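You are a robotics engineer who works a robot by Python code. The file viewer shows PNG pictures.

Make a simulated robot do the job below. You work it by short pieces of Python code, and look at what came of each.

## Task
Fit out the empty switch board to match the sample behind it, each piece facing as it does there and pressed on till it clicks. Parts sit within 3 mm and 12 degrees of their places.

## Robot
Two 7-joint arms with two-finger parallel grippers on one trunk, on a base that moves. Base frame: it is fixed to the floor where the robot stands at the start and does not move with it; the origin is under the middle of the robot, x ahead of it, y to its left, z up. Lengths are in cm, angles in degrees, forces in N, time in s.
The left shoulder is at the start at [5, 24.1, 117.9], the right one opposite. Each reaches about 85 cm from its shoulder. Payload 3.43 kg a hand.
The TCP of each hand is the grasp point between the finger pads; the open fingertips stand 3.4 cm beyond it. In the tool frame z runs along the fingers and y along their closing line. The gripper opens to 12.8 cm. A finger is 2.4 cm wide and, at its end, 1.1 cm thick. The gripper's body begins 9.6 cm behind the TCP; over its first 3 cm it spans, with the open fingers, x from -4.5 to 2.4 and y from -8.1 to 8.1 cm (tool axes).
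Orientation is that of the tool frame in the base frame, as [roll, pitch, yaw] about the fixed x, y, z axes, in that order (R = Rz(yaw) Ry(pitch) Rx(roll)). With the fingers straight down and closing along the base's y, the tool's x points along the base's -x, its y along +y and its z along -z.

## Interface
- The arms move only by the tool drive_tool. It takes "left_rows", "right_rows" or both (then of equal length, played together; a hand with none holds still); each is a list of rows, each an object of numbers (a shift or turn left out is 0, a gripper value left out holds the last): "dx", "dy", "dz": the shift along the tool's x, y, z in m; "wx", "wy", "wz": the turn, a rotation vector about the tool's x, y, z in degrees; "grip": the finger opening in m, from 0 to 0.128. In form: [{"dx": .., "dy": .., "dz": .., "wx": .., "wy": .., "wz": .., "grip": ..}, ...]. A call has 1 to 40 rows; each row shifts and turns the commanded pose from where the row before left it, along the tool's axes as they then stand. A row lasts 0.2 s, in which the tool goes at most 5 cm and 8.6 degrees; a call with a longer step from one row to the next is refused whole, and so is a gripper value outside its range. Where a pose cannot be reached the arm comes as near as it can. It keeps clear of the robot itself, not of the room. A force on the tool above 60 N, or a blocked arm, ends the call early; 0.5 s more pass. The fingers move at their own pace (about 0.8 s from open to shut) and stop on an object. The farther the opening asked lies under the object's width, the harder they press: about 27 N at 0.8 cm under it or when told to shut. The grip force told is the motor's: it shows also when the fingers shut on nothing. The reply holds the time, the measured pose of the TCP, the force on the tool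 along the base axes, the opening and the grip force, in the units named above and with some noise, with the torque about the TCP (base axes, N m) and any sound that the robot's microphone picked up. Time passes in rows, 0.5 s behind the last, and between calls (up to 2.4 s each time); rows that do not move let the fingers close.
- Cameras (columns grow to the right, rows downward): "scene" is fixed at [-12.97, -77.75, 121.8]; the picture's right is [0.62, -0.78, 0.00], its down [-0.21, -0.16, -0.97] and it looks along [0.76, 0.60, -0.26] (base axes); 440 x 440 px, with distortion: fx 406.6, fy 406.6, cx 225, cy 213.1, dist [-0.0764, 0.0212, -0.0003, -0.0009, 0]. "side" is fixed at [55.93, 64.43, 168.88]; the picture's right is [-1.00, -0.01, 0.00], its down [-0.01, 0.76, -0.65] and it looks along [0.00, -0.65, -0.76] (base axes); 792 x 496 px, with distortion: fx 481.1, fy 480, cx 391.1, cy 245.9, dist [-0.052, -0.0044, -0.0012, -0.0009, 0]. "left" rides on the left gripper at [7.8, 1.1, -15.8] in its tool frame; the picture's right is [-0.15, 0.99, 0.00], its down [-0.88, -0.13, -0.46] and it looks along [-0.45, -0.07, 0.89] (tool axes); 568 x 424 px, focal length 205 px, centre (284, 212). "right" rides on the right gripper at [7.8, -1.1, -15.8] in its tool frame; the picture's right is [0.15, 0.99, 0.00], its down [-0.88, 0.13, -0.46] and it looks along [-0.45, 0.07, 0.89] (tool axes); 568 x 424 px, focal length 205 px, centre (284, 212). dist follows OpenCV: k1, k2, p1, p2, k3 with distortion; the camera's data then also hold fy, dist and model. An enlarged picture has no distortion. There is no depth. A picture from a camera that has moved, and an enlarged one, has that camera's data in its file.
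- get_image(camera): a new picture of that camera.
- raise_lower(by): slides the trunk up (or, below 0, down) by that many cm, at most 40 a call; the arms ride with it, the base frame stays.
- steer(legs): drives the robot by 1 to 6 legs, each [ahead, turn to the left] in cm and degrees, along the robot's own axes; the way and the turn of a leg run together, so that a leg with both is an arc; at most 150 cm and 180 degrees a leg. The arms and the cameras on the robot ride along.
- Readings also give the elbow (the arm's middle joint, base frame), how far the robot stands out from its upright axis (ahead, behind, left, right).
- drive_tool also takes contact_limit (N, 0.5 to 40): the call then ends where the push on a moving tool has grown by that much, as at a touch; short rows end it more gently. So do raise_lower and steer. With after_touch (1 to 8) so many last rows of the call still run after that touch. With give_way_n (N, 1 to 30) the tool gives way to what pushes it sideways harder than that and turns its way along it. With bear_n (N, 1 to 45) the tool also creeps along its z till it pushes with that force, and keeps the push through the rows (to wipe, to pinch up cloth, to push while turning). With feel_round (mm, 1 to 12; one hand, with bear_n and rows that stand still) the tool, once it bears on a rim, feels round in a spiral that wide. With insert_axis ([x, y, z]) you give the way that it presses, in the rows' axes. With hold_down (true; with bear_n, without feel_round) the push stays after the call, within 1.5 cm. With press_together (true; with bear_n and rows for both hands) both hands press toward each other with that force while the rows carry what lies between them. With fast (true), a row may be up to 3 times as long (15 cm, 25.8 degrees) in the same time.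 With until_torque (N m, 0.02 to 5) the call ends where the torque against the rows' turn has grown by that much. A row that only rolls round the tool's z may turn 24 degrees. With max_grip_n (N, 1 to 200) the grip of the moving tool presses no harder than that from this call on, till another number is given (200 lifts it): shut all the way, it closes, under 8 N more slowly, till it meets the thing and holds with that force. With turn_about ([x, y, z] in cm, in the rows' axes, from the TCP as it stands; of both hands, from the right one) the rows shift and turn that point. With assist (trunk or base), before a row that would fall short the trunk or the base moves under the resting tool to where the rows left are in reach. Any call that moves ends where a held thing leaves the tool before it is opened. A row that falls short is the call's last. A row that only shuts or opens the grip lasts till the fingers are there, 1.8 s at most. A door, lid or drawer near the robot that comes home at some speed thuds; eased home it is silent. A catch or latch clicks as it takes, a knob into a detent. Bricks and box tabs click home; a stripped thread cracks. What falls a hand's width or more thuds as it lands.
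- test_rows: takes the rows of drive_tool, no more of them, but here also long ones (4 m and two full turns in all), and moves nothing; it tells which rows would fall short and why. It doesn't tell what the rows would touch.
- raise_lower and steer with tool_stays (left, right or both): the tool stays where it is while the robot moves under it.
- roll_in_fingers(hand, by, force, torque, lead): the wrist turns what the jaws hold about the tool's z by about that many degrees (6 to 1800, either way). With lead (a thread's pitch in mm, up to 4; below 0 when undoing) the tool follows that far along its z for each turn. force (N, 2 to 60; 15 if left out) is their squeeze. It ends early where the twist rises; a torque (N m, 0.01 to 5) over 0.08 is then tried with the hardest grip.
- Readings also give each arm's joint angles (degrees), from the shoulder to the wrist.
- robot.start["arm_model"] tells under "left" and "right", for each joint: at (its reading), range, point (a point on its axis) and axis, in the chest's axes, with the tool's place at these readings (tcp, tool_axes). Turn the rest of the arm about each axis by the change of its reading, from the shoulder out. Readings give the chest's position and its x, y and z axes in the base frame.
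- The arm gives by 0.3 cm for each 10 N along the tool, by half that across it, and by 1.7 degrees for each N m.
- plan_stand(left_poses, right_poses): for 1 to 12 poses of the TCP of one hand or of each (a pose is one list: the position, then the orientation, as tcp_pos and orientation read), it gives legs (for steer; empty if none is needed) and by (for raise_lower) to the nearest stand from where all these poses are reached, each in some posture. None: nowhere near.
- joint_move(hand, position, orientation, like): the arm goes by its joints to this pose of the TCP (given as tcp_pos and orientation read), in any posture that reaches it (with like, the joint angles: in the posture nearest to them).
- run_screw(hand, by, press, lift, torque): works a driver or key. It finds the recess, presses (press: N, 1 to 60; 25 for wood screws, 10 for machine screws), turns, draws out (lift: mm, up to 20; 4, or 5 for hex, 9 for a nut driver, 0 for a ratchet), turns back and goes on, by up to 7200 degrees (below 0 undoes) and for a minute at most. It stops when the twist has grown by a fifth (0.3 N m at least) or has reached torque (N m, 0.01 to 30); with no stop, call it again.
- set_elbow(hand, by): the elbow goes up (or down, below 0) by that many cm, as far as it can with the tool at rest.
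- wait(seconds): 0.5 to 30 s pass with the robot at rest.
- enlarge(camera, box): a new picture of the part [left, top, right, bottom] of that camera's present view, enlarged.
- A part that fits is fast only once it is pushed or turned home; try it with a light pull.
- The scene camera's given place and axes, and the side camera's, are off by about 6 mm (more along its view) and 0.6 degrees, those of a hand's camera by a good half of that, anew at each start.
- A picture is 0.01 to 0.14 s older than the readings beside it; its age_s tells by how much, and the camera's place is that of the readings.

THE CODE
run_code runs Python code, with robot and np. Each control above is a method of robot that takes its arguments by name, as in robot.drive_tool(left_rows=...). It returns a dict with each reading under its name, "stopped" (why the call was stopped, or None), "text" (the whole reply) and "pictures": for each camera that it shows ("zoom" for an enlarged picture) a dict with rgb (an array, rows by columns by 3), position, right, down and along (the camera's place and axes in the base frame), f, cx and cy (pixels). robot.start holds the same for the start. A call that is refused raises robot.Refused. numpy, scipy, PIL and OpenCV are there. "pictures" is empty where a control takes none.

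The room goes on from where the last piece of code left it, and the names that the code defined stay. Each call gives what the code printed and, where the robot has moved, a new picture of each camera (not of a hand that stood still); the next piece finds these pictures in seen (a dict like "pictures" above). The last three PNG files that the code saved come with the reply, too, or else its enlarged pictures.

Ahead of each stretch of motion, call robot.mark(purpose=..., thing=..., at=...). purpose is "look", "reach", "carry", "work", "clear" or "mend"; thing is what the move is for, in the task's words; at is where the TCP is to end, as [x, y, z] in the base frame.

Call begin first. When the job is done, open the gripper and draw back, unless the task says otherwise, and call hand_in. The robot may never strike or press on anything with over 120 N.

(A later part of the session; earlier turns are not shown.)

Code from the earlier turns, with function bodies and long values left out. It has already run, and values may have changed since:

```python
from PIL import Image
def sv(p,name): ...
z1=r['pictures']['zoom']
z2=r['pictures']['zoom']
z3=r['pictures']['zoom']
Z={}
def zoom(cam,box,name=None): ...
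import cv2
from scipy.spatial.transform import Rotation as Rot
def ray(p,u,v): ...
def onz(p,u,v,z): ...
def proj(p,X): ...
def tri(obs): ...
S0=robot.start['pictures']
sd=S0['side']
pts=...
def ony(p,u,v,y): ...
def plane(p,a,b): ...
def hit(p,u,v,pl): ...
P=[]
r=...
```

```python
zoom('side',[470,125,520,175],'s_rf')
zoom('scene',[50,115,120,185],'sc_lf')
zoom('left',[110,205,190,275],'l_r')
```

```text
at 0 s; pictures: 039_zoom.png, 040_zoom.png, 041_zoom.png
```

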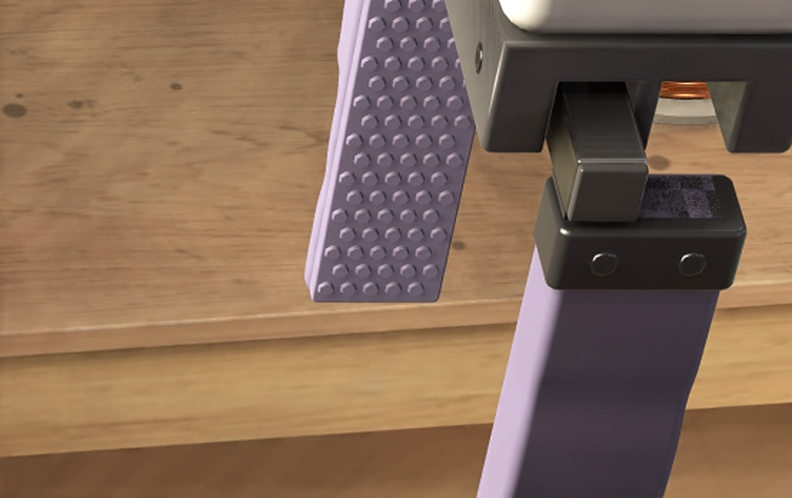

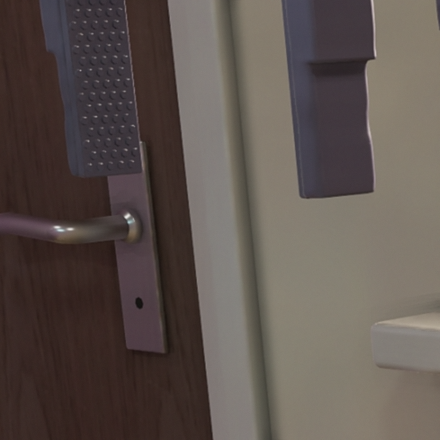

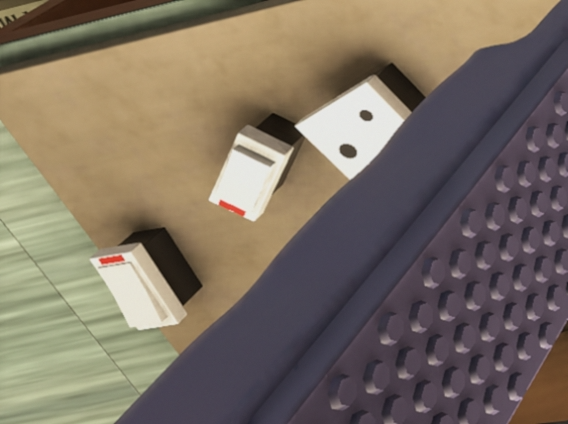

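```python
from scipy.optimize import least_squares
Z['s_all']=z3; Z['s_mid']=z2; Z['s_smp']=z1
def camname(k):
    return {'s':'side','sc':'scene','l':'left','r':'right'}[k.split('_')[0]]
for k in Z: Z[k]['cam']=camname(k)
def Rof(o): return Rot.from_euler('xyz',o,degrees=True).as_matrix()
CAL={c:np.zeros(6) for c in ('side','scene','left','right')}
def campose(p,cal=None):
    c=(cal or CAL)[p['cam']]
    R=np.stack([p['right'],p['down'],p['along']],1).astype(float)
    U,_,Vt=np.linalg.svd(R);R=U@Vt
    o=np.array(p['position'],float)+R@c[:3]
    return o,R@Rot.from_rotvec(np.radians(c[3:])).as_matrix()
def cproj(p,X,cal=None):
    o,R=campose(p,cal); Y=(np.asarray(X,float)-o)@R
    return np.stack([p['cx']+p['f']*Y[...,0]/Y[...,2],p['cy']+p['f']*Y[...,1]/Y[...,2]],-1)
def cray(p,u,v):
    o,R=campose(p); d=R@np.array([(u-p['cx'])/p['f'],(v-p['cy'])/p['f'],1]); return o,d/np.linalg.norm(d)
def conz(p,u,v,z):
    o,d=cray(p,u,v); return o+d*(z-o[2])/d[2]
def ctri(obs):
    A=np.zeros((3,3));b=np.zeros(3)
    for k,u,v in obs:
        o,d=cray(Z[k],u,v); M=np.eye(3)-np.outer(d,d); A+=M; b+=M@o
    X=np.linalg.solve(A,b)
    return X.round(2),np.round([np.linalg.norm(cproj(Z[k],X)-[u,v]) for k,u,v in obs],1)
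OBS={
'b_np':[('s_b',570,385),('l_b',418,76),('sc_b',42,187)],
'b_fp':[('s_b',246,411),('l_b',467,289),('sc_b',166,131)],
'b_fm':[('s_b',217,47),('l_b',131,357),('sc_b',412,180)],
'b_nm':[('s_b',498,27),('r_b',111,116),('sc_b',301,252)],
'd1':[('s_b',398,64),('r_b',144,210)],
'd2':[('s_b',465,60),('r_b',151,151)],
'd3':[('s_b',258,74),('r_b',128,318),('l_b',154,327)],
'd4':[('s_b',327,70),('r_b',133,264),('l_b',133,284)],
'd5':[('s_b',520,349),('l_b',390,116)],
'd6':[('s_b',442,354),('l_b',402,172)],
'd7':[('s_b',362,361),('l_b',417,222)],
'd8':[('s_b',285,367),('l_b',427,270)],
'h1':[('s_r',453,236),('r_r',302,186),('l_r',348,151)],
'h2':[('s_r',489,258),('r_r',333,166),('l_r',366,115)],
'h3':[('s_r',452,268),('r_r',342,192)],
'm1':[('s_r',367,55),('r_r',64,217),('l_r',111,260)],
'm2':[('s_r',406,146),('r_r',186,206),('l_r',232,209)],
'f_nm':[('s_all',585,175),('l_f',91,109),('sc_l',98,259)],
'f_fm':[('s_all',344,192),('l_f',143,398),('sc_l',252,187)],
'f_np':[('s_all',617,322),('l_f',328,52),('sc_l',5,232)],
'f_fp':[('s_all',347,345),('sc_l',160,169)],
'sm1':[('s_top',572,6),('sc_r',266,139)],
'sm2':[('s_bot',644,176),('sc_r',37,111)],
'mat2':[('s_r',543,48),('sc_r',308,416),('r_r',7,56)],
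'mat1':[('s_all',643,435),('sc_legs',117,234),('l_f',478,6)],
}
# tool poses that belong to the pictures (from the hand cameras' nominal mounts)
st=robot.start
TP={h:(np.array(st[h+'_tcp_pos']),Rof(st[h+'_orientation'])) for h in ('left','right')}
FING=[('left','l_f1',1,-1,235,155),('left','l_f1',-1,-1,272,283),('left','l_f2',1,1,216,139),('left','l_f2',-1,1,215,272),
('right','r_f1',1,-1,323,143),('right','r_f1',-1,-1,323,286),('right','r_f2',1,1,298,170),('right','r_f2',-1,1,257,302),
('left','s_rf',-1,-1,313,302),('left','s_rf',1,-1,439,302),('right','sc_rf',1,1,105,290),('right','sc_rf',-1,1,148,282),('left','sc_lf',1,1,84,178),('left','sc_lf',-1,1,142,172)]
for h in ('left','right'):
    p=S0[h]; t,R=TP[h]
    print(h,R.T@(p['position']-t),R.T@p['right'],R.T@p['down'],R.T@p['along'])
names=list(OBS); X0=np.array([ctri(OBS[n])[0] for n in names])
cams=list(CAL)
def res(x):
    cal={c:x[6*i:6*i+6] for i,c in enumerate(cams)}; hw,tz,hy=x[24:27]; X=x[27:].reshape(-1,3); r=[]
    for n,Xi in zip(names,X):
        for k,u,v in OBS[n]: r+=list((cproj(Z[k],Xi,cal)-[u,v])/1.2)
    for h,k,sx,sy,u,v in FING:
        t,R=TP[h]; r+=list((cproj(Z[k],t+R@[sx*hw,sy*hy,tz],cal)-[u,v])/3)
    for c in cams:
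        s=(0.4,0.4) if c in('side','scene') else (0.22,0.22)
        r+=list(cal[c][:3]/s[0])+list(cal[c][3:]/s[1])
    r+=[(hw-1.2)/0.1,(tz-3.4)/0.1,(hy-6.4)/0.05]
    for a,b in (('b_np','b_fp'),('b_np','b_fm'),('b_np','b_nm'),('f_nm','f_fm'),('f_nm','f_np'),('f_nm','f_fp'),('mat1','mat2'),('sm1','sm2')):
        r.append((X[names.index(a),2]-X[names.index(b),2])/0.03)
    return np.array(r)
s=least_squares(res,np.r_[np.zeros(24),1.2,3.4,6.4,X0.ravel()],loss='soft_l1')
for i,c in enumerate(cams): CAL[c]=s.x[6*i:6*i+6].copy(); print(c,CAL[c].round(2))
print(s.x[24:27],np.sqrt(np.mean(s.fun**2)))
for n in names: print(n,*ctri(OBS[n]))
for h,k,sx,sy,u,v in FING:
    t,R=TP[h]; print(k,(cproj(Z[k],t+R@[sx*s.x[24],sy*s.x[26],s.x[25]])-[u,v]).round(1))
```

```text
left [  7.86   1.1  -15.89] [-0.1474  0.9891 -0.0017] [-0.88   -0.1319 -0.4562] [-0.4514 -0.0658  0.8899]
right [  8.01        -1.34752182 -15.76767215] [ 1.44600000e-01  9.89500587e-01 -5.27004246e-04] [-0.8815      0.12850707 -0.45442498] [-0.4497      0.06615481  0.89078589]
side [-0.07 -0.27 -0.08 -0.14  0.3  -0.2 ]
scene [-0.31  0.17 -0.04 -0.4   0.27  0.91]
left [-0.04  0.21  0.26  0.11  0.47 -0.43]
right [ 0.13  0.41  0.82  0.7   0.11 -0.24]
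[1.17817664 3.36486712 6.49033436] 0.8850421510017872
b_np [46.63  2.7  84.66] [0.3 0.4 0.4]
b_fp [62.02  4.54 84.83] [1.4 3.4 3.4]
b_fm [ 64.8  -19.94  84.66] [0.4 0.2 0.2]
b_nm [ 49.38 -21.75  84.58] [0.8 0.8 0.4]
d1 [ 54.9  -18.72  84.69] [0.4 0.4]
d2 [ 51.23 -19.2   84.55] [0.2 0.2]
d3 [ 62.48 -17.78  84.66] [1.3 1.1 1.7]
d4 [ 58.79 -18.33  84.5 ] [1.1 1.2 1.5]
d5 [48.93  0.7  84.77] [0.8 0.6]
d6 [52.77  1.02 84.81] [0.4 0.3]
d7 [56.59  1.54 84.81] [1.  0.7]
d8 [60.35  1.85 84.78] [0.5 0.3]
h1 [ 55.05 -36.58  83.56] [0.1 0.2 0.2]
h2 [ 53.35 -34.96  83.61] [0.8 0.4 0.5]
h3 [ 55.08 -34.23  83.62] [0.4 0.4]
m1 [ 59.34 -50.3   83.56] [0.2 0.2 0.4]
m2 [ 57.33 -43.16  83.64] [1.2 1.1 1. ]
f_nm [43.73  8.76 81.76] [1.1 0.4 1.4]
f_fm [68.77 11.52 82.59] [0.4 0.6 0.4]
f_np [42.09 24.84 81.74] [1.5 1.3 1.7]
f_fp [67.02 27.64 82.55] [0.2 0.1]
sm1 [ 72.24 -40.28  95.22] [2.6 0.8]
sm2 [ 68.12 -15.61  95.15] [1.8 0.5]
mat2 [ 50.4  -54.25  81.1 ] [0.5 0.3 0.9]
mat1 [40.56 34.95 81.1 ] [0.6 0.3 0.4]
l_f1 [-1.2 -0.2]
l_f1 [ 0.8 -1.1]
l_f2 [ 0.1 -0.8]
l_f2 [0.3 3.4]
r_f1 [1.2 1.2]
r_f1 [ 0.4 -0.3]
r_f2 [-0.7  1.8]
r_f2 [-1.  -0.4]
s_rf [ 0.7 -0.7]
s_rf [0.4 0.3]
sc_rf [-1.2  2. ]
sc_rf [1.7 2.1]
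sc_lf [-0.6 -0.6]
sc_lf [-0.1 -0.2]
at 0 s; pictures: none, as the robot has not moved
```

```python
def zoom(cam,box,name=None):
    r=robot.enlarge(camera=cam,box=[int(round(b)) for b in box]); z=dict(r['pictures']['zoom']); z['cam']=cam
    if name: Z[name]=z
    return z
def rawproj(cam,X,p=None):
    p=dict(p or S0[cam]); p['cam']=cam
    o,R=campose(p); Y=(np.atleast_2d(np.asarray(X,float))-o)@R
    if 'dist' in p:
        K=np.array([[p['f'],0,p['cx']],[0,p['fy'],p['cy']],[0,0,1]])
        return cv2.projectPoints(Y,np.zeros(3),np.zeros(3),K,np.array(p['dist']))[0][:,0]
    return np.stack([p['cx']+p['f']*Y[:,0]/Y[:,2],p['cy']+p['f']*Y[:,1]/Y[:,2]],1)
def zoomat(cam,X,half,name=None,p=None):
    u,v=rawproj(cam,X,p)[0]; H,W=S0[cam]['rgb'].shape[:2]
    hw=half*W/H
    u=np.clip(u,hw,W-hw); v=np.clip(v,half,H-half)
    return zoom(cam,[u-hw,v-half,u+hw,v+half],name)
def ortho(p,c,z,half=4,ppc=40):
    n=int(2*half*ppc); g=(np.arange(n)+.5)/ppc-half
    # picture: up = +x, left = +y
    Xg=np.stack([c[0]-g[:,None]+0*g[None,:],c[1]-g[None,:]+0*g[:,None],np.full((n,n),z)],-1)
    uv=cproj(p,Xg).astype(np.float32)
    im=cv2.remap(np.ascontiguousarray(p['rgb']).astype(np.uint8),uv[...,0],uv[...,1],cv2.INTER_CUBIC)
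    return im
def save(im,name): Image.fromarray(im).save(name)
sdp=dict(S0['side']); 
P0={}
for k,(u,v) in pts.items():
    K=np.array([[sd['f'],0,sd['cx']],[0,sd['fy'],sd['cy']],[0,0,1]])
    x,y=cv2.undistortPoints(np.array([[[u,v]]],float),K,np.array(sd['dist']))[0,0]
    q=dict(sd);q['cam']='side'
    P0[k]=conz(q,sd['cx']+sd['f']*x,sd['cy']+sd['f']*y,83.6 if k not in('kblack','kgreen','lens','fuse') else 82.4)
tiles=[]
for k in P0:
    z=zoomat('side',P0[k],41,'s_'+k)
    im=ortho(z,P0[k],P0[k][2],4,32)
    cv2.putText(im,k,(4,14),0,0.5,(0,255,255),1); cv2.drawMarker(im,(128,128),(255,0,255),0,8)
    tiles.append(im); print(k,P0[k].round(2))
save(np.vstack([np.hstack(tiles[i*3:i*3+3]) for i in range(3)]),'a.png')
save(np.vstack([np.hstack(tiles[i*3:i*3+3]) for i in range(3,6)]),'b.png')
z=zoom('scene',[55,205,175,275],'sc_f'); sv(z,'c.png')
```

```text
w1 [ 61.37 -49.4   83.6 ]
w2 [ 55.84 -41.73  83.6 ]
sock [ 54.73 -35.37  83.6 ]
kblack [ 61.93 -39.63  82.4 ]
fuse [ 63.95 -29.41  82.4 ]
ind [ 56.27 -24.46  83.6 ]
w3 [ 90.53 -46.77  83.6 ]
red [ 89.3  -39.62  83.6 ]
w4 [84.55 -8.96 83.6 ]
yel [77.96 -9.04 83.6 ]
lens [ 69.97 -10.48  82.4 ]
blank [71.06 -0.85 83.6 ]
reg [83.8   3.16 83.6 ]
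dim [77.93  8.79 83.6 ]
w5 [77.49 15.97 83.6 ]
kgreen [76.16 25.06 82.4 ]
fh [73.98 31.2  83.6 ]
w6 [60.65 33.41 83.6 ]
at 0 s; pictures: a.png, b.png, c.png
```

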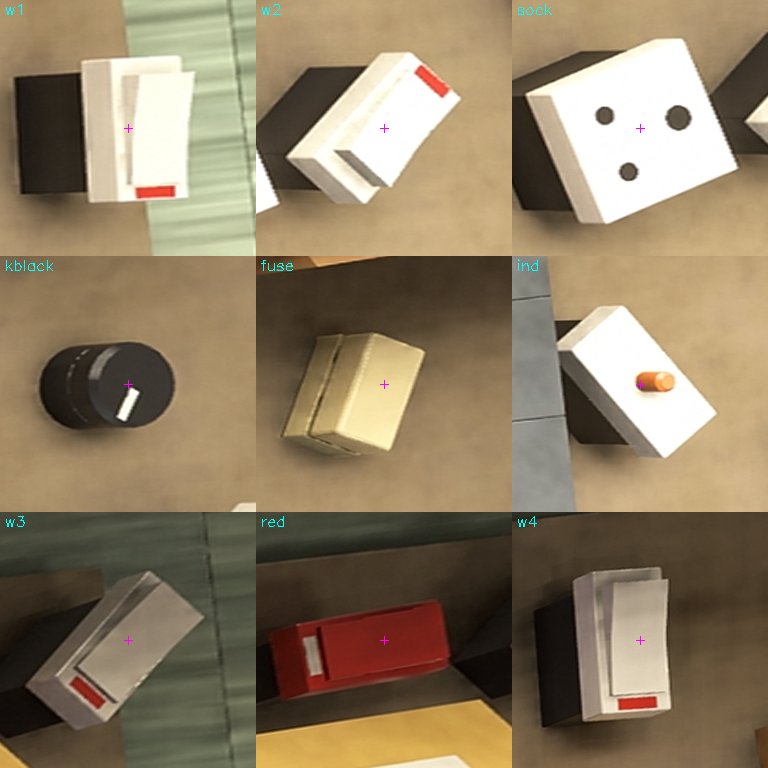

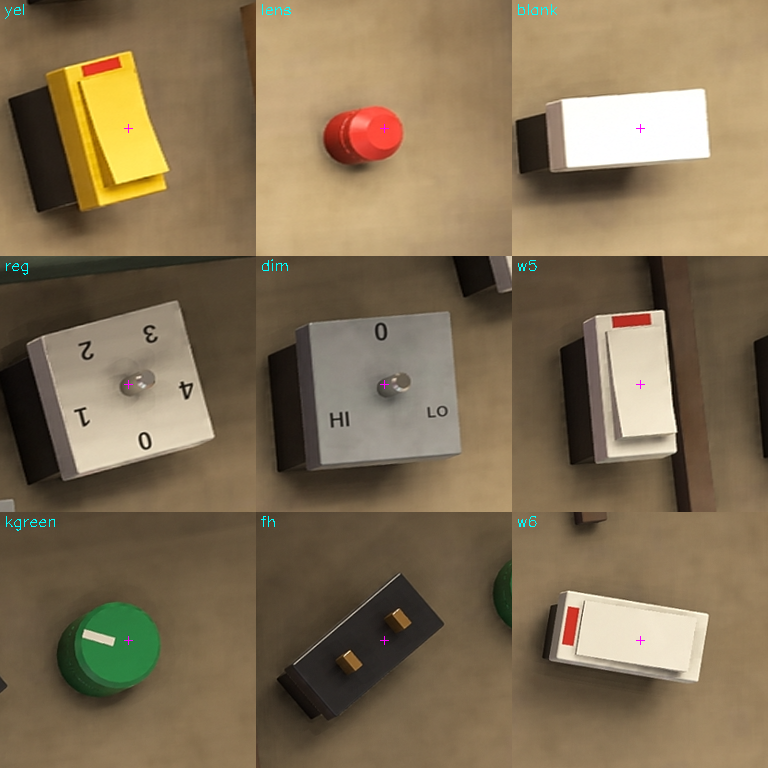

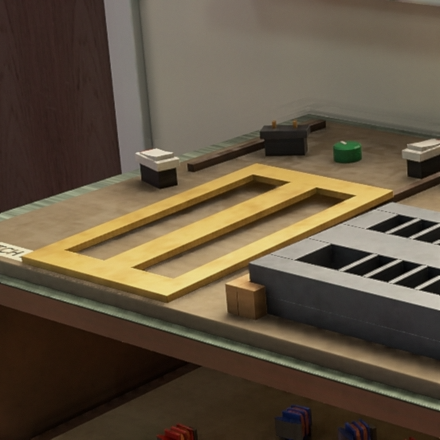

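```python
zs=zoom('side',[262,120,362,232],'s_smp2')
A=ctri([('s_top',572,6),('sc_r',266,139)])[0]; B=ctri([('s_bot',644,176),('sc_r',37,111)])[0]
# low corners: 16.2 cm from the high ones, square to AB
def lowc(k,u,v,H):
    o,d=cray(Z[k],u,v); e=(B-A)/np.linalg.norm(B-A); t=((H-o)@e)/(d@e); return o+t*d
C=ctri([('s_top',166,249),('sc_r',297,180)]); print(A,B,np.linalg.norm(A-B),C,np.linalg.norm(C[0]-A))
C=C[0]
e1=(B-A)/np.linalg.norm(B-A); e2=C-A; e2-=e1*(e2@e1); e2/=np.linalg.norm(e2); n=np.cross(e2,e1); print(e1,e2,n)
ppc=34
a=(np.arange(int(27*ppc))+.5)/ppc-1; b=(np.arange(int(19*ppc))+.5)/ppc-1.5
Xg=A+a[None,:,None]*e1+b[:,None,None]*e2
uv=cproj(zs,Xg).astype(np.float32)
save(cv2.remap(zs['rgb'].astype(np.uint8),uv[...,0],uv[...,1],cv2.INTER_CUBIC),'a.png')
zoom('scene',[325,225,395,285],'sc_blue'); sv(Z['sc_blue'],'b.png')
zoom('side',[270,135,335,205],'s_smp3'); sv(Z['s_smp3'],'c.png')
```

```text
[ 72.24 -40.28  95.22] [ 68.12 -15.61  95.15] 25.011761233467748 (array([ 86.04, -38.22,  86.98]), array([6.2, 1.8])) 16.20435743866446
[-0.16472251  0.98633598 -0.00279868] [ 0.84948119  0.14042405 -0.50858903] [0.50124666 0.08615349 0.86100486]
at 0 s; pictures: a.png, b.png, c.png
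```

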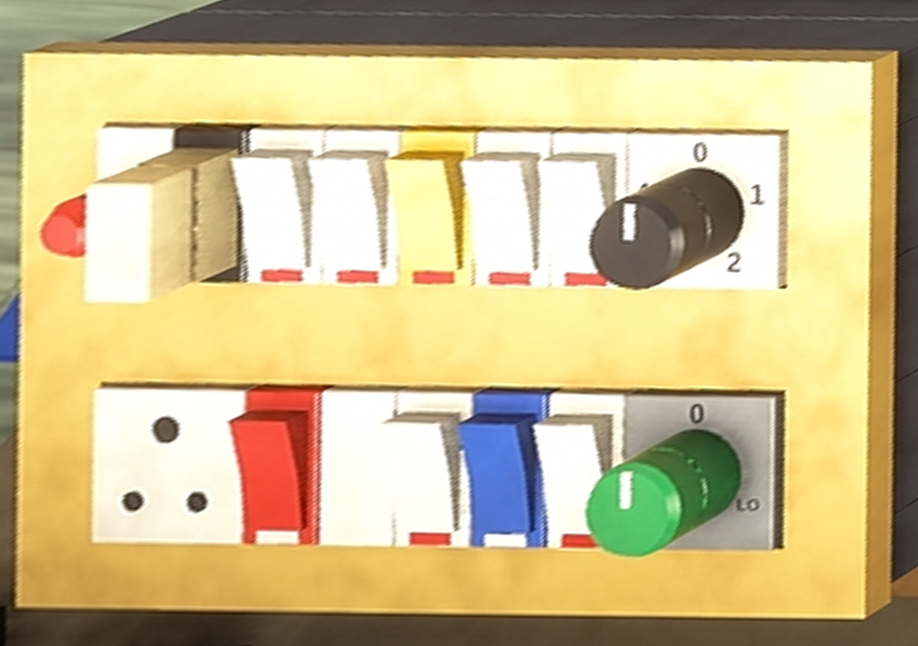

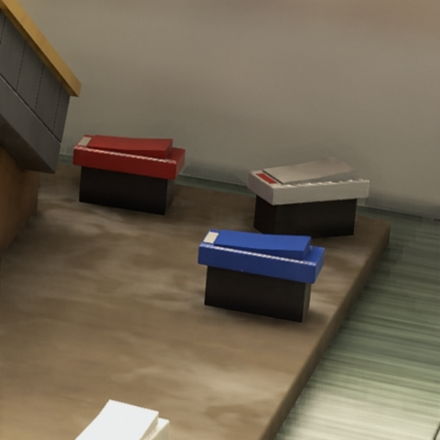

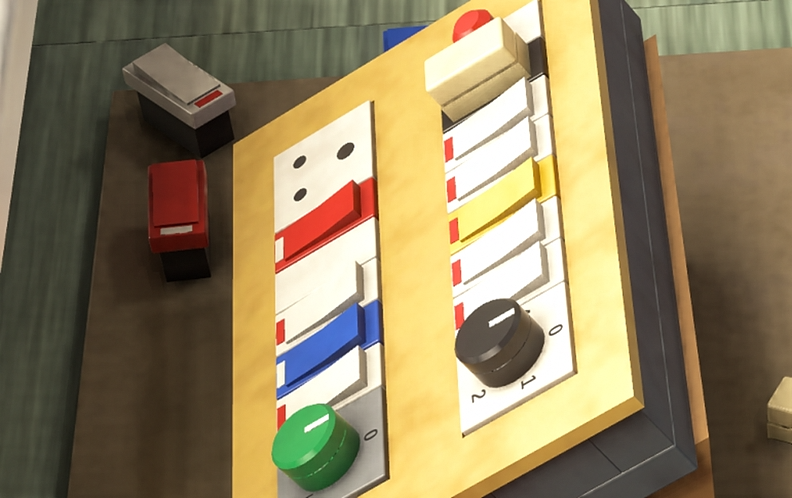

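```python
lib = r'''
from scipy.ndimage import map_coordinates, gaussian_filter
def Rz(a): return Rot.from_euler('z',a,degrees=True).as_matrix()
def Ry(a): return Rot.from_euler('y',a,degrees=True).as_matrix()
def Rx(a): return Rot.from_euler('x',a,degrees=True).as_matrix()
def T4(R=np.eye(3),t=(0,0,0)):
    M=np.eye(4);M[:3,:3]=R;M[:3,3]=t;return M
def ap(M,X): return np.asarray(X,float)@M[:3,:3].T+M[:3,3]
inv=np.linalg.inv
def box(c,s,R=np.eye(3)): return (T4(R,c),np.array(s,float)/2)
def tboxes(M,bs): return [(M@b,h) for b,h in bs]
def rect(cx,cy,z,L,W):
    c=[(cx+L/2,cy+W/2,z),(cx-L/2,cy+W/2,z),(cx-L/2,cy-W/2,z),(cx+L/2,cy-W/2,z)]
    return [(c[i],c[(i+1)%4]) for i in range(4)]
def verts(cx,cy,z0,z1,L,W): return [((cx+a*L/2,cy+b*W/2,z0),(cx+a*L/2,cy+b*W/2,z1)) for a in(1,-1) for b in (1,-1)]
def circ(cx,cy,z,r,n=24):
    a=np.linspace(0,2*np.pi,n+1);c=[(cx+r*np.cos(t),cy+r*np.sin(t),z) for t in a];return [(c[i],c[i+1]) for i in range(n)]
def blocked(o,X,boxes,eps=0.03):
    out=np.zeros(len(X),bool)
    for M,h in boxes:
        Mi=inv(M);a=ap(Mi,X);b=ap(Mi,o);d=b-a;d[np.abs(d)<1e-9]=1e-9
        hh=h-eps;t1=(-hh-a)/d;t2=(hh-a)/d
        tn=np.minimum(t1,t2).max(1);tf=np.maximum(t1,t2).min(1)
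        out|=(tn<tf)&(tf>0)&(tn<1)
    return out
def feat(p):
    if 'feat' not in p:
        g=np.asarray(p['rgb'],np.float32)
        p['feat']=[gaussian_filter(g[...,i],0.7) for i in range(3)]
    return p['feat']
def samples(segs,step):
    segs=np.asarray(segs,float);I=[];Tt=[]
    for i,(a,b) in enumerate(segs):
        L=np.linalg.norm(b-a);n=max(1,int(L/step))
        m=min(0.12/max(L,1e-6),0.3) if n>1 else 0
        for t in (np.arange(n)+.5)/n*(1-2*m)+m: I.append(i);Tt.append(t)
    return np.array(I),np.array(Tt)
def segpts(segs,I,Tt):
    s=np.asarray(segs,float);return s[I,0]+(s[I,1]-s[I,0])*Tt[:,None],s[I,1]-s[I,0]
def findedges(p,segs,boxes,rad,step=0.15,thr=2.5):
    I,Tt=samples(segs,step);X,D=segpts(segs,I,Tt);o,R=campose(p)
    uv=cproj(p,X);H,W=p['rgb'].shape[:2]
    ok=~blocked(o,X,boxes)&(uv[:,0]>3)&(uv[:,0]<W-4)&(uv[:,1]>3)&(uv[:,1]<H-4)
    I,Tt,X,D,uv=I[ok],Tt[ok],X[ok],D[ok],uv[ok]
    if len(I)==0: return None
    t=cproj(p,X+1e-3*D/np.linalg.norm(D,axis=1)[:,None])-uv;t/=np.linalg.norm(t,axis=1)[:,None]+1e-12;n=np.stack([-t[:,1],t[:,0]],1)
    ppc=p['f']/np.linalg.norm(X.mean(0)-o);r=max(rad*ppc,1.6)
    s=np.arange(-r-1,r+1.01,0.25);G=0
    for f in feat(p):
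        pr=0
        for k in(-1.5,0,1.5):
            q=uv[:,None]+s[None,:,None]*n[:,None]+k*t[:,None]
            pr=pr+map_coordinates(f,[q[...,1]-PO,q[...,0]-PO],order=1,mode='nearest')/3
        G=G+((pr[:,4:]-pr[:,:-4]))**2
    G=np.sqrt(G/3);s=s[2:-2]
    pk=np.zeros_like(G,bool);pk[:,1:-1]=(G[:,1:-1]>=G[:,2:])&(G[:,1:-1]>G[:,:-2])
    sc=np.where(pk,np.sqrt(G)*np.exp(-0.5*(s/r)**2*1.5),0);j=sc.argmax(1);ii=np.arange(len(j));g=G[ii,j]
    w=np.clip(G-0.6*g[:,None],0,None)*(np.abs(s[None]-s[j][:,None])<=1.5);d=(w*s).sum(1)/(w.sum(1)+1e-9)
    ok=(sc.max(1)>0)&(g>thr)
    return dict(I=I[ok],T=Tt[ok],q=(uv+d[:,None]*n)[ok],n=n[ok],w=np.clip(g[ok]/12,0.25,1)**.5,ppc=ppc,tot=len(I))
PO=0.0
def fit(model,x0,pics,rads=(0.3,0.2,0.12,0.07,0.05),prior=None,step=0.15,thr=2.5,verbose=False):
    # model(x,p) -> segs, boxes (world)
    x=np.array(x0,float)
    for rad in rads:
        E=[]
        for p in pics:
            sg,bx=model(x,p);e=findedges(p,sg,bx,rad,step,thr)
            if e is not None and len(e['I']):E.append((p,e))
        def f(y):
            r=[]
            for p,e in E:
                X,_=segpts(model(y,p)[0],e['I'],e['T']);r.append(((cproj(p,X)-e['q'])*e['n']).sum(1)*e['w'])
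            if prior is not None:r.append((y-np.array(x0))/np.array(prior))
            return np.concatenate(r)
        s=least_squares(f,x,loss='cauchy',f_scale=max(0.6,rad*np.mean([e['ppc'] for p,e in E])*0.3),diff_step=None,x_scale=1.0);x=s.x
    n=sum(len(e['I']) for p,e in E);tot=sum(e['tot'] for p,e in E)
    return x,dict(n=n,tot=tot,med=round(float(np.median(np.abs(s.fun[:n]))),2),inl=round(float(np.mean(np.abs(s.fun[:n])<1)),2))
def overlay(p,segs,boxes,col=(0,255,0),scale=1,im=None,crop=None,step=0.12):
    if im is None: im=cv2.resize(np.ascontiguousarray(p['rgb']).astype(np.uint8),None,fx=scale,fy=scale,interpolation=cv2.INTER_CUBIC)
    I,Tt=samples(segs,step);X,_=segpts(segs,I,Tt);ok=~blocked(campose(p)[0],X,boxes)
    uv=(cproj(p,X[ok])-PO+.5)*scale-.5
    for u,v in uv:
        if abs(u)<5000 and abs(v)<5000: cv2.circle(im,(int(round(u)),int(round(v))),0 if scale<1.5 else 1,col,-1)
    if crop:
        c=(uv.min(0)+uv.max(0))/2;h=max((uv.max(0)-uv.min(0)).max()*0.62,20)
        M=np.array([[crop/(2*h),0,crop/2-c[0]*crop/(2*h)],[0,crop/(2*h),crop/2-c[1]*crop/(2*h)]])
        im=cv2.warpAffine(im,M,(crop,crop),flags=cv2.INTER_AREA)
    return im
def tsegs(M,segs): 
    s=np.asarray(segs,float);return ap(M,s.reshape(-1,3)).reshape(-1,2,3)
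def grid(ims,nc):
    ims=list(ims)
    while len(ims)%nc: ims.append(np.zeros_like(ims[0]))
    return np.vstack([np.hstack(ims[i:i+nc]) for i in range(0,len(ims),nc)])
'''
open('lib1.py','w').write(lib); exec(lib)
D=dict(L=4.5,W=2.2,T=0.7,BL=3.6,BW=1.7,BH=1.8,W2=4.45,BW2=3.95)
KIND={k:'sw' for k in ('w1','w2','w3','w4','w5','w6','red','yel','blue')}
KIND.update(blank='blank',ind='ind',fh='fh',sock='sock',reg='reg',dim='reg')
def module(kind,D=D):
    dbl=kind in('sock','reg');W=D['W2'] if dbl else D['W'];BW=D['BW2'] if dbl else D['BW'];L,T,BL,BH=D['L'],D['T'],D['BL'],D['BH']
    sg=rect(0,0,0,L,W)+rect(0,0,-T,L,W)+verts(0,0,0,-T,L,W)+rect(0,0,-T-BH,BL,BW)+verts(0,0,-T,-T-BH,BL,BW)
    bx=[box((0,0,-T/2),(L,W,T)),box((0,0,-T-BH/2),(BL,BW,BH))]
    if kind=='sw': bx.append(box((-0.1,0,0.05),(3.5,1.8,0.5),Ry(6)))
    if kind=='reg': bx.append(box((0,0,0.45),(.7,.7,.9)))
    if kind=='ind': bx.append(box((0,0,0.35),(.6,.6,.7)))
    if kind=='fh': bx+= [box((s,0,0.35),(.6,.5,.7)) for s in(1,-1)]
    return sg,bx
def Mof(x): return T4(Rz(x[3]),x[:3])
PP=dict(w1=(61.37,-49.75,180),w2=(55.85,-41.85,-45),sock=(54.6,-35.4,-72),ind=(56.25,-24.55,43),w3=(90.2,-46.55,140),red=(89.0,-39.2,100),w4=(84.45,-8.8,181),yel=(77.95,-8.8,14),blank=(71.1,-0.75,94),reg=(83.7,3.2,194),dim=(77.8,8.8,4),w5=(77.45,16.1,4),fh=(73.85,31.65,-48),w6=(60.75,33.55,81))
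b=conz(Z['sc_blue'],262,246,83.6);print(b);PP['blue']=(b[0],b[1],100)
ims=[]
for k in PP:
    Z['sc_'+k]=zoomat('scene',[*PP[k][:2],83],37)
POSE={}
for k in PP:
    sg,bx=module(KIND[k]); pics=[Z['s_'+k]] if k!='blue' else [Z['sc_blue']]
    m=lambda x,p:(tsegs(Mof([x[0],x[1],83.6,x[2]]),sg),tboxes(Mof([x[0],x[1],83.6,x[2]]),bx))
    x,info=fit(m,PP[k],pics,prior=(1,1,10)); POSE[k]=np.array([x[0],x[1],83.6,x[2]]); print(k,x.round(2),info)
    ims.append(overlay(pics[0],*m(x,0),scale=2,crop=260))
save(grid(ims,5),'a.png')
```

```text
[ 80.7106571  -48.14890573  83.6       ]
w1 [ 61.36 -50.06 183.06] {'n': 190, 'tot': 211, 'med': 0.26, 'inl': 0.86}
w2 [ 55.85 -41.81 -42.05] {'n': 173, 'tot': 191, 'med': 0.24, 'inl': 0.89}
sock [ 54.63 -35.49 -66.87] {'n': 245, 'tot': 262, 'med': 0.16, 'inl': 0.91}
ind [ 56.34 -24.58  40.97] {'n': 160, 'tot': 203, 'med': 0.22, 'inl': 0.86}
w3 [ 90.33 -46.74 138.55] {'n': 167, 'tot': 186, 'med': 0.24, 'inl': 0.9}
red [ 89.13 -39.25 100.33] {'n': 174, 'tot': 187, 'med': 0.23, 'inl': 0.87}
w4 [ 84.53  -8.68 184.07] {'n': 172, 'tot': 185, 'med': 0.34, 'inl': 0.97}
yel [77.97 -8.63 14.5 ] {'n': 172, 'tot': 192, 'med': 0.32, 'inl': 0.92}
blank [71.04 -0.72 94.62] {'n': 168, 'tot': 180, 'med': 0.28, 'inl': 0.88}
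reg [ 83.7    3.16 195.11] {'n': 228, 'tot': 241, 'med': 0.34, 'inl': 0.88}
dim [77.79  8.75  4.86] {'n': 214, 'tot': 236, 'med': 0.44, 'inl': 0.87}
w5 [77.49 16.09  5.14] {'n': 169, 'tot': 187, 'med': 0.32, 'inl': 0.92}
fh [ 73.76  31.64 -49.52] {'n': 116, 'tot': 168, 'med': 0.16, 'inl': 0.96}
w6 [60.75 33.64 80.82] {'n': 150, 'tot': 161, 'med': 0.25, 'inl': 0.85}
blue [ 80.55 -48.17  99.46] {'n': 164, 'tot': 185, 'med': 0.66, 'inl': 0.7}
at 0 s; pictures: a.png
```

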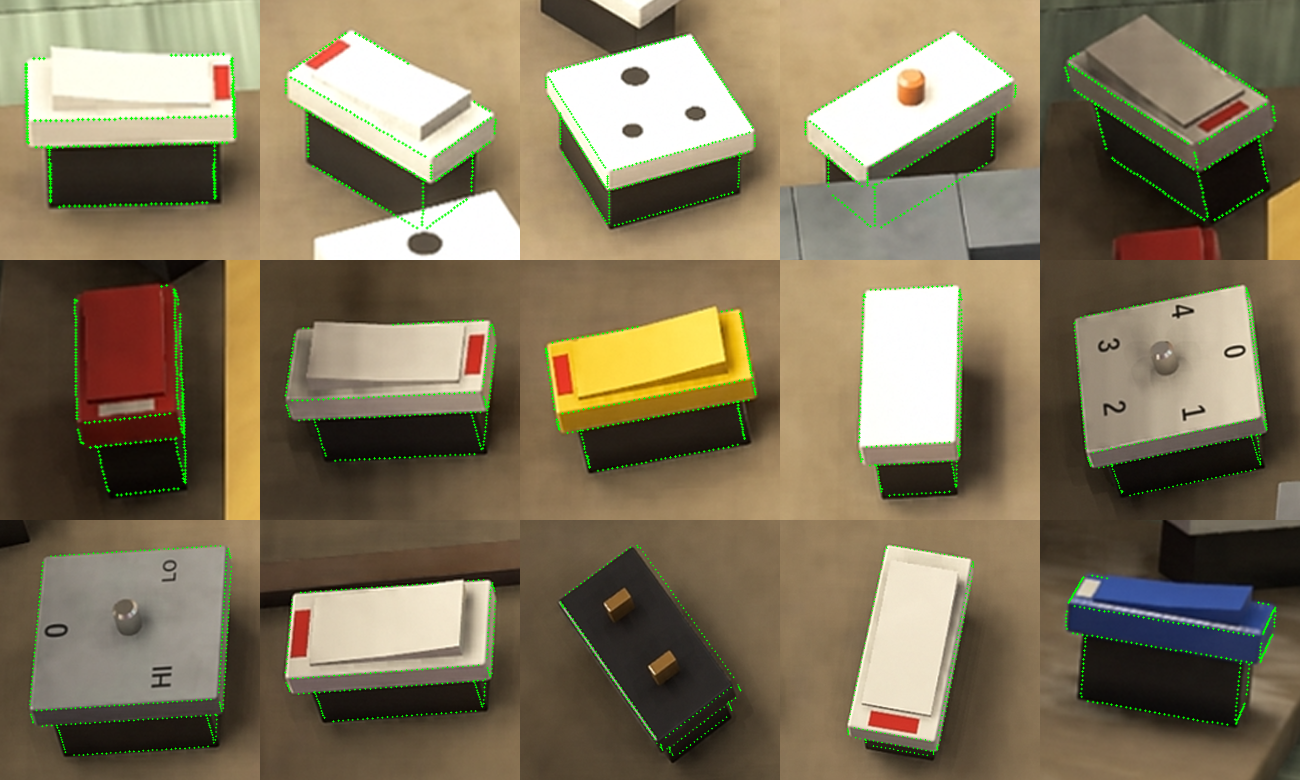

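```python
BD=dict(BX=15.5,BY=24.65,RX=3.85,SL=3.78,P=2.25,RIB=0.4,H=3.6)
FAR=[(0,2)]+[(i,i+1) for i in range(2,9)]; NEAR=[(0,2)]+[(i,i+1) for i in range(2,7)]+[(7,9)]
def boardm(B=BD):
    sg=rect(0,0,0,B['BX'],B['BY'])
    for sx,row in((1,FAR),(-1,NEAR)):
        for a,b in row: sg+=rect(sx*B['RX'],((a+b)/2-4.5)*B['P'],0,B['SL'],(b-a)*B['P']-B['RIB'])
    return sg,[box((0,0,-1.8),(B['BX'],B['BY'],3.6))]
def fingers(h,p,w=12.8):
    # finger boxes in the world, from the picture's own camera place
    M=toolof(p); return tboxes(M,[box((0,s*(w/2+0.75),-3.5),(2.6,1.6,14.0)) for s in(1,-1)]+[box((0,s*(w/2+1.0),-5),(2.7,2.2,9.0)) for s in(1,-1)]+[box((-1,0,-11.1),(6.9,16,3.0))])
def mount(h):
    s=1 if h=='left' else -1
    R=np.array([[-0.146*s,0.9893,0],[-0.8807,-0.13*s,-0.4553],[-0.4505,-0.0665*s,0.8903]]).T
    U,_,Vt=np.linalg.svd(R);return T4(U@Vt,(7.8,1.1*s,-15.8))
def nompose(p):
    R=np.stack([p['right'],p['down'],p['along']],1).astype(float);U,_,Vt=np.linalg.svd(R);return T4(U@Vt,p['position'])
def toolof(p): return nompose(p)@inv(mount(p['cam']))
print(toolof(Z['l_b']).round(3),toolof(Z['r_b']).round(3))
zoom('side',[345,200,445,255],'s_b1');zoom('side',[345,250,445,305],'s_b2')
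zoom('left',[215,185,270,260],'l_b1');zoom('left',[255,178,315,245],'l_b2')
zoom('right',[305,225,385,290],'r_b1')
bp=[Z[k] for k in('s_b1','s_b2','l_b1','l_b2','r_b1','sc_b')]
keys=['BX','BY','RX','SL','P','RIB']
def m(x,p):
    B=dict(BD);B.update(zip(keys,x[4:]));sg,bx=boardm(B);M=Mof(x)
    return tsegs(M,sg),tboxes(M,bx)+(fingers(p['cam'],p) if p['cam'] in('left','right') else [])
x,info=fit(m,[55.7,-8.6,84.7,6.6]+[BD[k] for k in keys],bp,rads=(0.15,0.1,0.07,0.05),step=0.3);print(x.round(3),info)
BPOSE=x[:4].copy();BD.update(zip(keys,x[4:]))
save(overlay(bp[1],*m(x,bp[1])),'a.png');save(overlay(bp[3],*m(x,bp[3]),scale=1.4),'b.png');save(overlay(bp[4],*m(x,bp[4]),scale=1.4),'c.png')
```

```text
[[-1.00000e+00  1.00000e-03  1.00000e-03  3.71770e+01]
 [ 1.00000e-03  1.00000e+00  2.00000e-03  2.83000e-01]
 [-1.00000e-03  2.00000e-03 -1.00000e+00  1.16607e+02]
 [ 0.00000e+00  0.00000e+00  0.00000e+00  1.00000e+00]] [[-1.0000e+00  1.0000e-03 -1.0000e-03  2.8365e+01]
 [ 1.0000e-03  1.0000e+00 -1.0000e-03 -3.3743e+01]
 [ 1.0000e-03 -1.0000e-03 -1.0000e+00  1.1495e+02]
 [ 0.0000e+00  0.0000e+00  0.0000e+00  1.0000e+00]]
[55.76  -8.611 84.729  6.352 15.57  24.52   3.799  3.896  2.247  0.402] {'n': 3221, 'tot': 3422, 'med': 0.33, 'inl': 0.94}
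at 0 s; pictures: a.png, b.png, c.png
```

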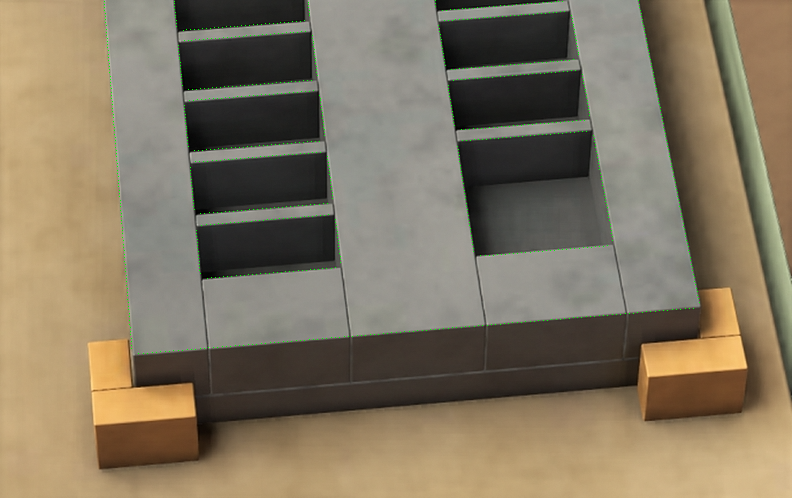

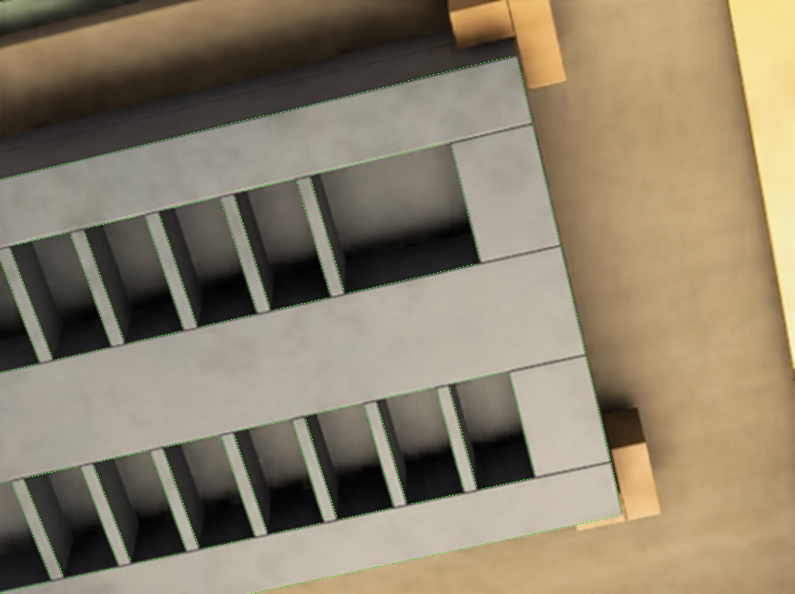

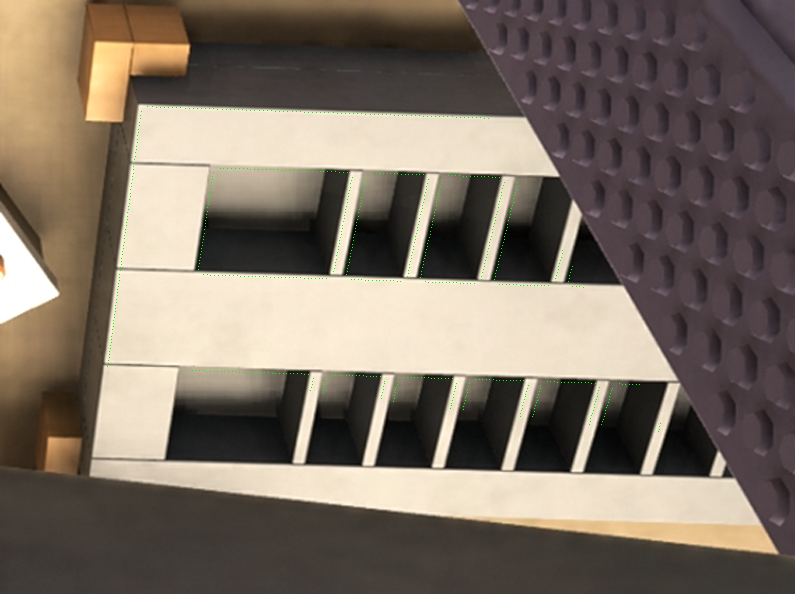

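```python
zoom('right',[198,228,262,276],'r_p1');zoom('right',[245,228,312,278],'r_p2')
zoom('left',[110,212,170,265],'l_p1');zoom('left',[275,240,315,275],'l_p2')
mods=list(POSE)
views={k:[Z['s_'+k]] for k in mods}
views['blue']=[Z['sc_blue']]
for k in ('w1','w2','sock','ind','w3','red','blank','reg','dim','w5','fh','w6'): views[k].append(Z['sc_'+k])
views['w1']+=[Z['r_p1'],Z['l_p1']];views['w2']+=[Z['r_p1'],Z['l_p1']];views['sock']+=[Z['r_p2']];views['ind']+=[Z['r_p2']];views['blank']+=[Z['l_p2']]
dk=['L','W','T','BL','BW','BH','W2','BW2']; bk=['BX','BY','RX','SL','RIB']
def unpack(x):
    cal={c:x[6*i:6*i+6] for i,c in enumerate(cams)};i=24
    tip=x[i:i+3];i+=3
    d=dict(zip(dk,x[i:i+8]));i+=8
    B=dict(BD);B.update(zip(bk,x[i:i+5]));B['P']=2.25;i+=5
    bp_=x[i:i+4];i+=4;zt=x[i];i+=1
    po={k:np.array([x[i+3*j],x[i+3*j+1],zt,x[i+3*j+2]]) for j,k in enumerate(mods)}
    return cal,tip,d,B,bp_,po
x=np.r_[np.concatenate([CAL[c] for c in cams]),1.18,3.38,6.45,[D[k] for k in dk],[BD[k] for k in bk],BPOSE,83.6,np.concatenate([POSE[k][[0,1,3]] for k in mods])]
TP={'left':toolof(Z['l_b']),'right':toolof(Z['r_b'])}
for rad in (0.15,0.1,0.06):
    cal,tip,d,B,bp_,po=unpack(x)
    for c in cams: CAL[c]=cal[c].copy()
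    allb=tboxes(Mof(bp_),boardm(B)[1])
    for k in mods: allb+=tboxes(Mof(po[k]),module(KIND[k],d)[1])
    E=[]
    for k in mods+['board']:
        for p in (views[k] if k!='board' else bp):
            sg=tsegs(Mof(po[k]),module(KIND[k],d)[0]) if k!='board' else tsegs(Mof(bp_),boardm(B)[0])
            e=findedges(p,sg,allb+(fingers(p['cam'],p) if p['cam'] in('left','right') else []),rad,0.3 if k!='board' else 0.5)
            if e is not None and len(e['I']):E.append((k,p,e))
    def f(y):
        cal,tip,d,B,bp_,po=unpack(y);r=[];ms={kk:module(kk,d)[0] for kk in set(KIND.values())}
        S={k:tsegs(Mof(po[k]),ms[KIND[k]]) for k in mods};S['board']=tsegs(Mof(bp_),boardm(B)[0])
        for k,p,e in E:
            X,_=segpts(S[k],e['I'],e['T']);r.append(((cproj(p,X,cal)-e['q'])*e['n']).sum(1)*e['w'])
        for h,k,sx,sy,u,v in FING: r.append((cproj(Z[k],ap(TP[h],[sx*tip[0],sy*tip[2],tip[1]]),cal)-[u,v])/(1.2 if k[0] in 'lr' else 2.5))
        for c in cams:
            s_=(0.4,0.4) if c in('side','scene') else (0.22,0.22)
            r+=[cal[c][:3]/s_[0],cal[c][3:]/s_[1]]
        r.append(np.array([(tip[0]-1.2)/0.1,(tip[1]-3.4)/0.05,(tip[2]-6.4)/0.03]))
        return np.concatenate(r)
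    s=least_squares(f,x,loss='soft_l1',f_scale=0.7,max_nfev=15);x=s.x;print(rad,np.median(np.abs(s.fun)))
cal,tip,d,B,BPOSE,POSE=unpack(x)
for c in cams: CAL[c]=cal[c].copy();print(c,cal[c].round(2))
print(tip.round(2),{k:round(v,3) for k,v in d.items()},{k:round(v,3) for k,v in B.items()},BPOSE.round(2))
for k in mods:print(k,POSE[k].round(2))
for h,k,sx,sy,u,v in FING: print(k,(cproj(Z[k],ap(TP[h],[sx*tip[0],sy*tip[2],tip[1]]))-[u,v]).round(1))
```

```text
Traceback (most recent call last):
  File "code18", line 5, in <module>
    views={k:[Z['s_'+k]] for k in mods}
              ~^^^^^^^^
KeyError: 's_blue'
at 0 s; pictures: 085_zoom.png, 086_zoom.png, 087_zoom.png
```

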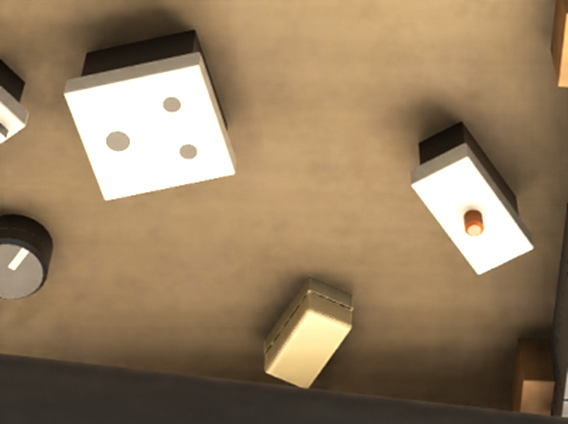

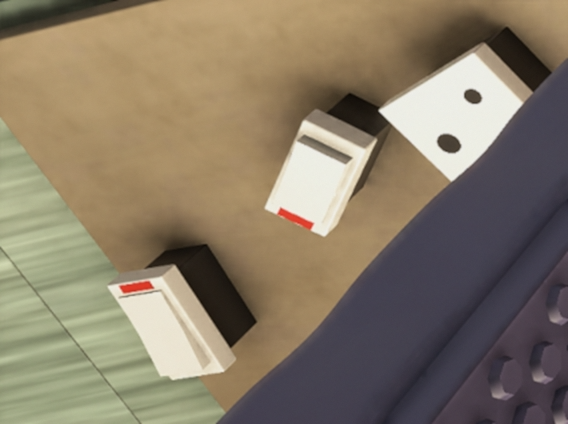

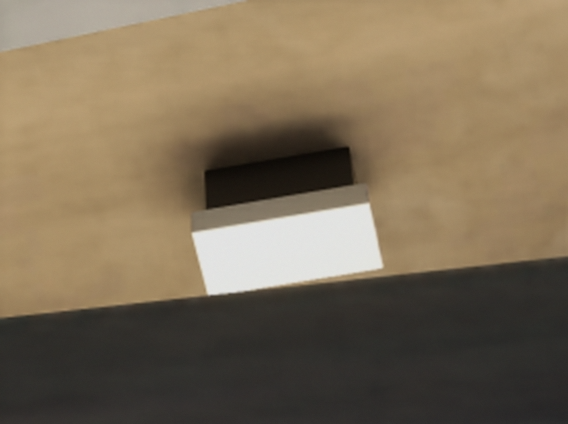

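```python
mods=list(POSE)
views={k:[Z['s_'+k]] for k in mods if k!='blue'}
views['blue']=[Z['sc_blue']]
for k in ('w1','w2','sock','ind','w3','red','blank','reg','dim','w5','fh','w6'): views[k].append(Z['sc_'+k])
views['w1']+=[Z['r_p1'],Z['l_p1']];views['w2']+=[Z['r_p1'],Z['l_p1']];views['sock']+=[Z['r_p2']];views['ind']+=[Z['r_p2']];views['blank']+=[Z['l_p2']]
dk=['L','W','T','BL','BW','BH','W2','BW2']; bk=['BX','BY','RX','SL','RIB']
def unpack(x):
    cal={c:x[6*i:6*i+6] for i,c in enumerate(cams)};i=24
    tip=x[i:i+3];i+=3
    d=dict(zip(dk,x[i:i+8]));i+=8
    B=dict(BD);B.update(zip(bk,x[i:i+5]));B['P']=2.25;i+=5
    bp_=x[i:i+4];i+=4;zt=x[i];i+=1
    po={k:np.array([x[i+3*j],x[i+3*j+1],zt,x[i+3*j+2]]) for j,k in enumerate(mods)}
    return cal,tip,d,B,bp_,po
x=np.r_[np.concatenate([CAL[c] for c in cams]),1.18,3.38,6.45,[D[k] for k in dk],[BD[k] for k in bk],BPOSE,83.6,np.concatenate([POSE[k][[0,1,3]] for k in mods])]
TP={'left':toolof(Z['l_b']),'right':toolof(Z['r_b'])}
for rad in (0.15,0.1,0.06):
    cal,tip,d,B,bp_,po=unpack(x)
    for c in cams: CAL[c]=cal[c].copy()
    allb=tboxes(Mof(bp_),boardm(B)[1])
    for k in mods: allb+=tboxes(Mof(po[k]),module(KIND[k],d)[1])
    E=[]
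    for k in mods+['board']:
        for p in (views[k] if k!='board' else bp):
            sg=tsegs(Mof(po[k]),module(KIND[k],d)[0]) if k!='board' else tsegs(Mof(bp_),boardm(B)[0])
            e=findedges(p,sg,allb+(fingers(p['cam'],p) if p['cam'] in('left','right') else []),rad,0.3 if k!='board' else 0.5)
            if e is not None and len(e['I']):E.append((k,p,e))
    def f(y):
        cal,tip,d,B,bp_,po=unpack(y);r=[];ms={kk:module(kk,d)[0] for kk in set(KIND.values())}
        S={k:tsegs(Mof(po[k]),ms[KIND[k]]) for k in mods};S['board']=tsegs(Mof(bp_),boardm(B)[0])
        for k,p,e in E:
            X,_=segpts(S[k],e['I'],e['T']);r.append(((cproj(p,X,cal)-e['q'])*e['n']).sum(1)*e['w'])
        for h,k,sx,sy,u,v in FING: r.append((cproj(Z[k],ap(TP[h],[sx*tip[0],sy*tip[2],tip[1]]),cal)-[u,v])/(1.2 if k[0] in 'lr' else 2.5))
        for c in cams:
            s_=(0.4,0.4) if c in('side','scene') else (0.22,0.22)
            r+=[cal[c][:3]/s_[0],cal[c][3:]/s_[1]]
        r.append(np.array([(tip[0]-1.2)/0.1,(tip[1]-3.4)/0.05,(tip[2]-6.4)/0.03]))
        return np.concatenate(r)
    s=least_squares(f,x,loss='soft_l1',f_scale=0.7,max_nfev=15);x=s.x;print(rad,np.median(np.abs(s.fun)))
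cal,tip,d,B,BPOSE,POSE=unpack(x)
for c in cams: CAL[c]=cal[c].copy();print(c,cal[c].round(2))
print(tip.round(2),{k:round(v,3) for k,v in d.items()},{k:round(v,3) for k,v in B.items()},BPOSE.round(2))
for k in mods:print(k,POSE[k].round(2))
for h,k,sx,sy,u,v in FING: print(k,(cproj(Z[k],ap(TP[h],[sx*tip[0],sy*tip[2],tip[1]]))-[u,v]).round(1))
```

```text
0.15 0.22910375743980588
0.1 0.19399229966446327
0.06 0.19073025391900988
side [ 0.07 -0.23 -0.09 -0.06  0.2   0.08]
scene [-0.4   0.61 -0.36 -0.12  0.43  0.62]
left [-0.04  0.14  0.28 -0.02  0.34 -0.49]
right [-0.07 -0.04  0.84  0.17  0.22 -0.2 ]
[1.19 3.39 6.42] {'L': np.float64(4.479), 'W': np.float64(2.154), 'T': np.float64(0.741), 'BL': np.float64(3.775), 'BW': np.float64(1.71), 'BH': np.float64(1.81), 'W2': np.float64(4.416), 'BW2': np.float64(3.958)} {'BX': np.float64(15.583), 'BY': np.float64(24.575), 'RX': np.float64(3.803), 'SL': np.float64(3.903), 'P': 2.25, 'RIB': np.float64(0.402), 'H': 3.6} [55.81 -8.76 84.73  6.26]
w1 [ 61.3  -50.26  83.71 182.75]
w2 [ 55.81 -41.94  83.71 -42.66]
sock [ 54.62 -35.61  83.71 -67.34]
ind [ 56.35 -24.68  83.71  40.57]
w3 [ 90.38 -47.17  83.71 137.99]
red [ 89.16 -39.66  83.71  99.93]
w4 [ 84.62  -8.95  83.71 183.77]
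yel [78.04 -8.86 83.71 14.26]
blank [71.13 -0.87 83.71 94.14]
reg [ 83.82   2.94  83.71 194.83]
dim [77.91  8.57 83.71  4.73]
w5 [77.62 15.92 83.71  4.88]
fh [ 73.97  31.52  83.71 -50.36]
w6 [60.92 33.56 83.71 80.55]
blue [ 81.05 -48.37  83.71  98.6 ]
l_f1 [ 4.7 -1.6]
l_f1 [ 6.7 -0.9]
l_f2 [2.8 0.3]
l_f2 [2.7 6.3]
r_f1 [-0.9 -0.3]
r_f1 [-1.4 -0.3]
r_f2 [-6.1  0.5]
r_f2 [-7.3 -0.8]
s_rf [ 0.2 -0.7]
s_rf [ 1.  -0.1]
sc_rf [0.  0.5]
sc_rf [3.3 1.1]
sc_lf [-0.1 -6.5]
sc_lf [ 0.6 -5.6]
at 0 s; pictures: none, as the robot has not moved
```

```python
D.update(d);BD.update(B)
YB=BPOSE[3]; RB=Rz(YB)
def uvz(X): return np.asarray(X,float)@RB
def xyz(U): return np.asarray(U,float)@RB.T
zoom('scene',[380,170,440,230],'sc_sill2');zoom('scene',[100,150,160,210],'sc_sill1')
def cplane(p,a,b):
    o,d1=cray(p,*a);o,d2=cray(p,*b);n=np.cross(d1,d2);return o,n/np.linalg.norm(n)
def chit(p,u,v,pl):
    o,d=cray(p,u,v);return o+d*((pl[0]-o)@pl[1])/(d@pl[1])
plb=cplane(Z['s_sill2'],(401,0),(333,497)); plt_=cplane(Z['s_sill2'],(373,0),(303,497))
plb2=cplane(Z['s_sill3'],(388,0),(321,497))
print('bottom',uvz(chit(Z['sc_sill'],80,154,plb)),uvz(chit(Z['sc_sill'],400,192,plb)),uvz(chit(Z['sc_all'],439,181,plb2)))
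print('top',uvz(chit(Z['sc_sill'],80,128,plt_)),uvz(chit(Z['sc_sill'],400,161,plt_)))
zg=zoom('scene',[100,25,215,100],'sc_g2')
Mr=TP['right']
sg=rect(0,0,-9.6,4.8,14.6)+rect(0,0,-16.2,4.8,14.6)+verts(0,0,-9.6,-16.2,4.8,14.6)
save(overlay(zg,tsegs(Mr,sg),[],scale=1.8),'a.png')
zg=zoom('side',[470,60,560,150],'s_g2')
sg2=sg+rect(-3.45,0,-11,2.1,9)+rect(-3.45,0,-16.2,2.1,9)+verts(-3.45,0,-11,-16.2,2.1,9)
save(overlay(zg,tsegs(TP['left'],sg2),[],scale=1.3),'b.png')
save(np.hstack([Z['sc_sill1']['rgb'],Z['sc_sill2']['rgb']]).astype(np.uint8),'c.png')
```

```text
bottom [86.94522131 43.8183954  95.16257503] [87.02373135  5.24263805 95.03247045] [ 86.76130927 -71.42121637  95.79573291]
top [87.02025693 43.59600179 97.72110562] [87.26785435  5.32014463 97.66950309]
at 0 s; pictures: a.png, b.png, c.png
```

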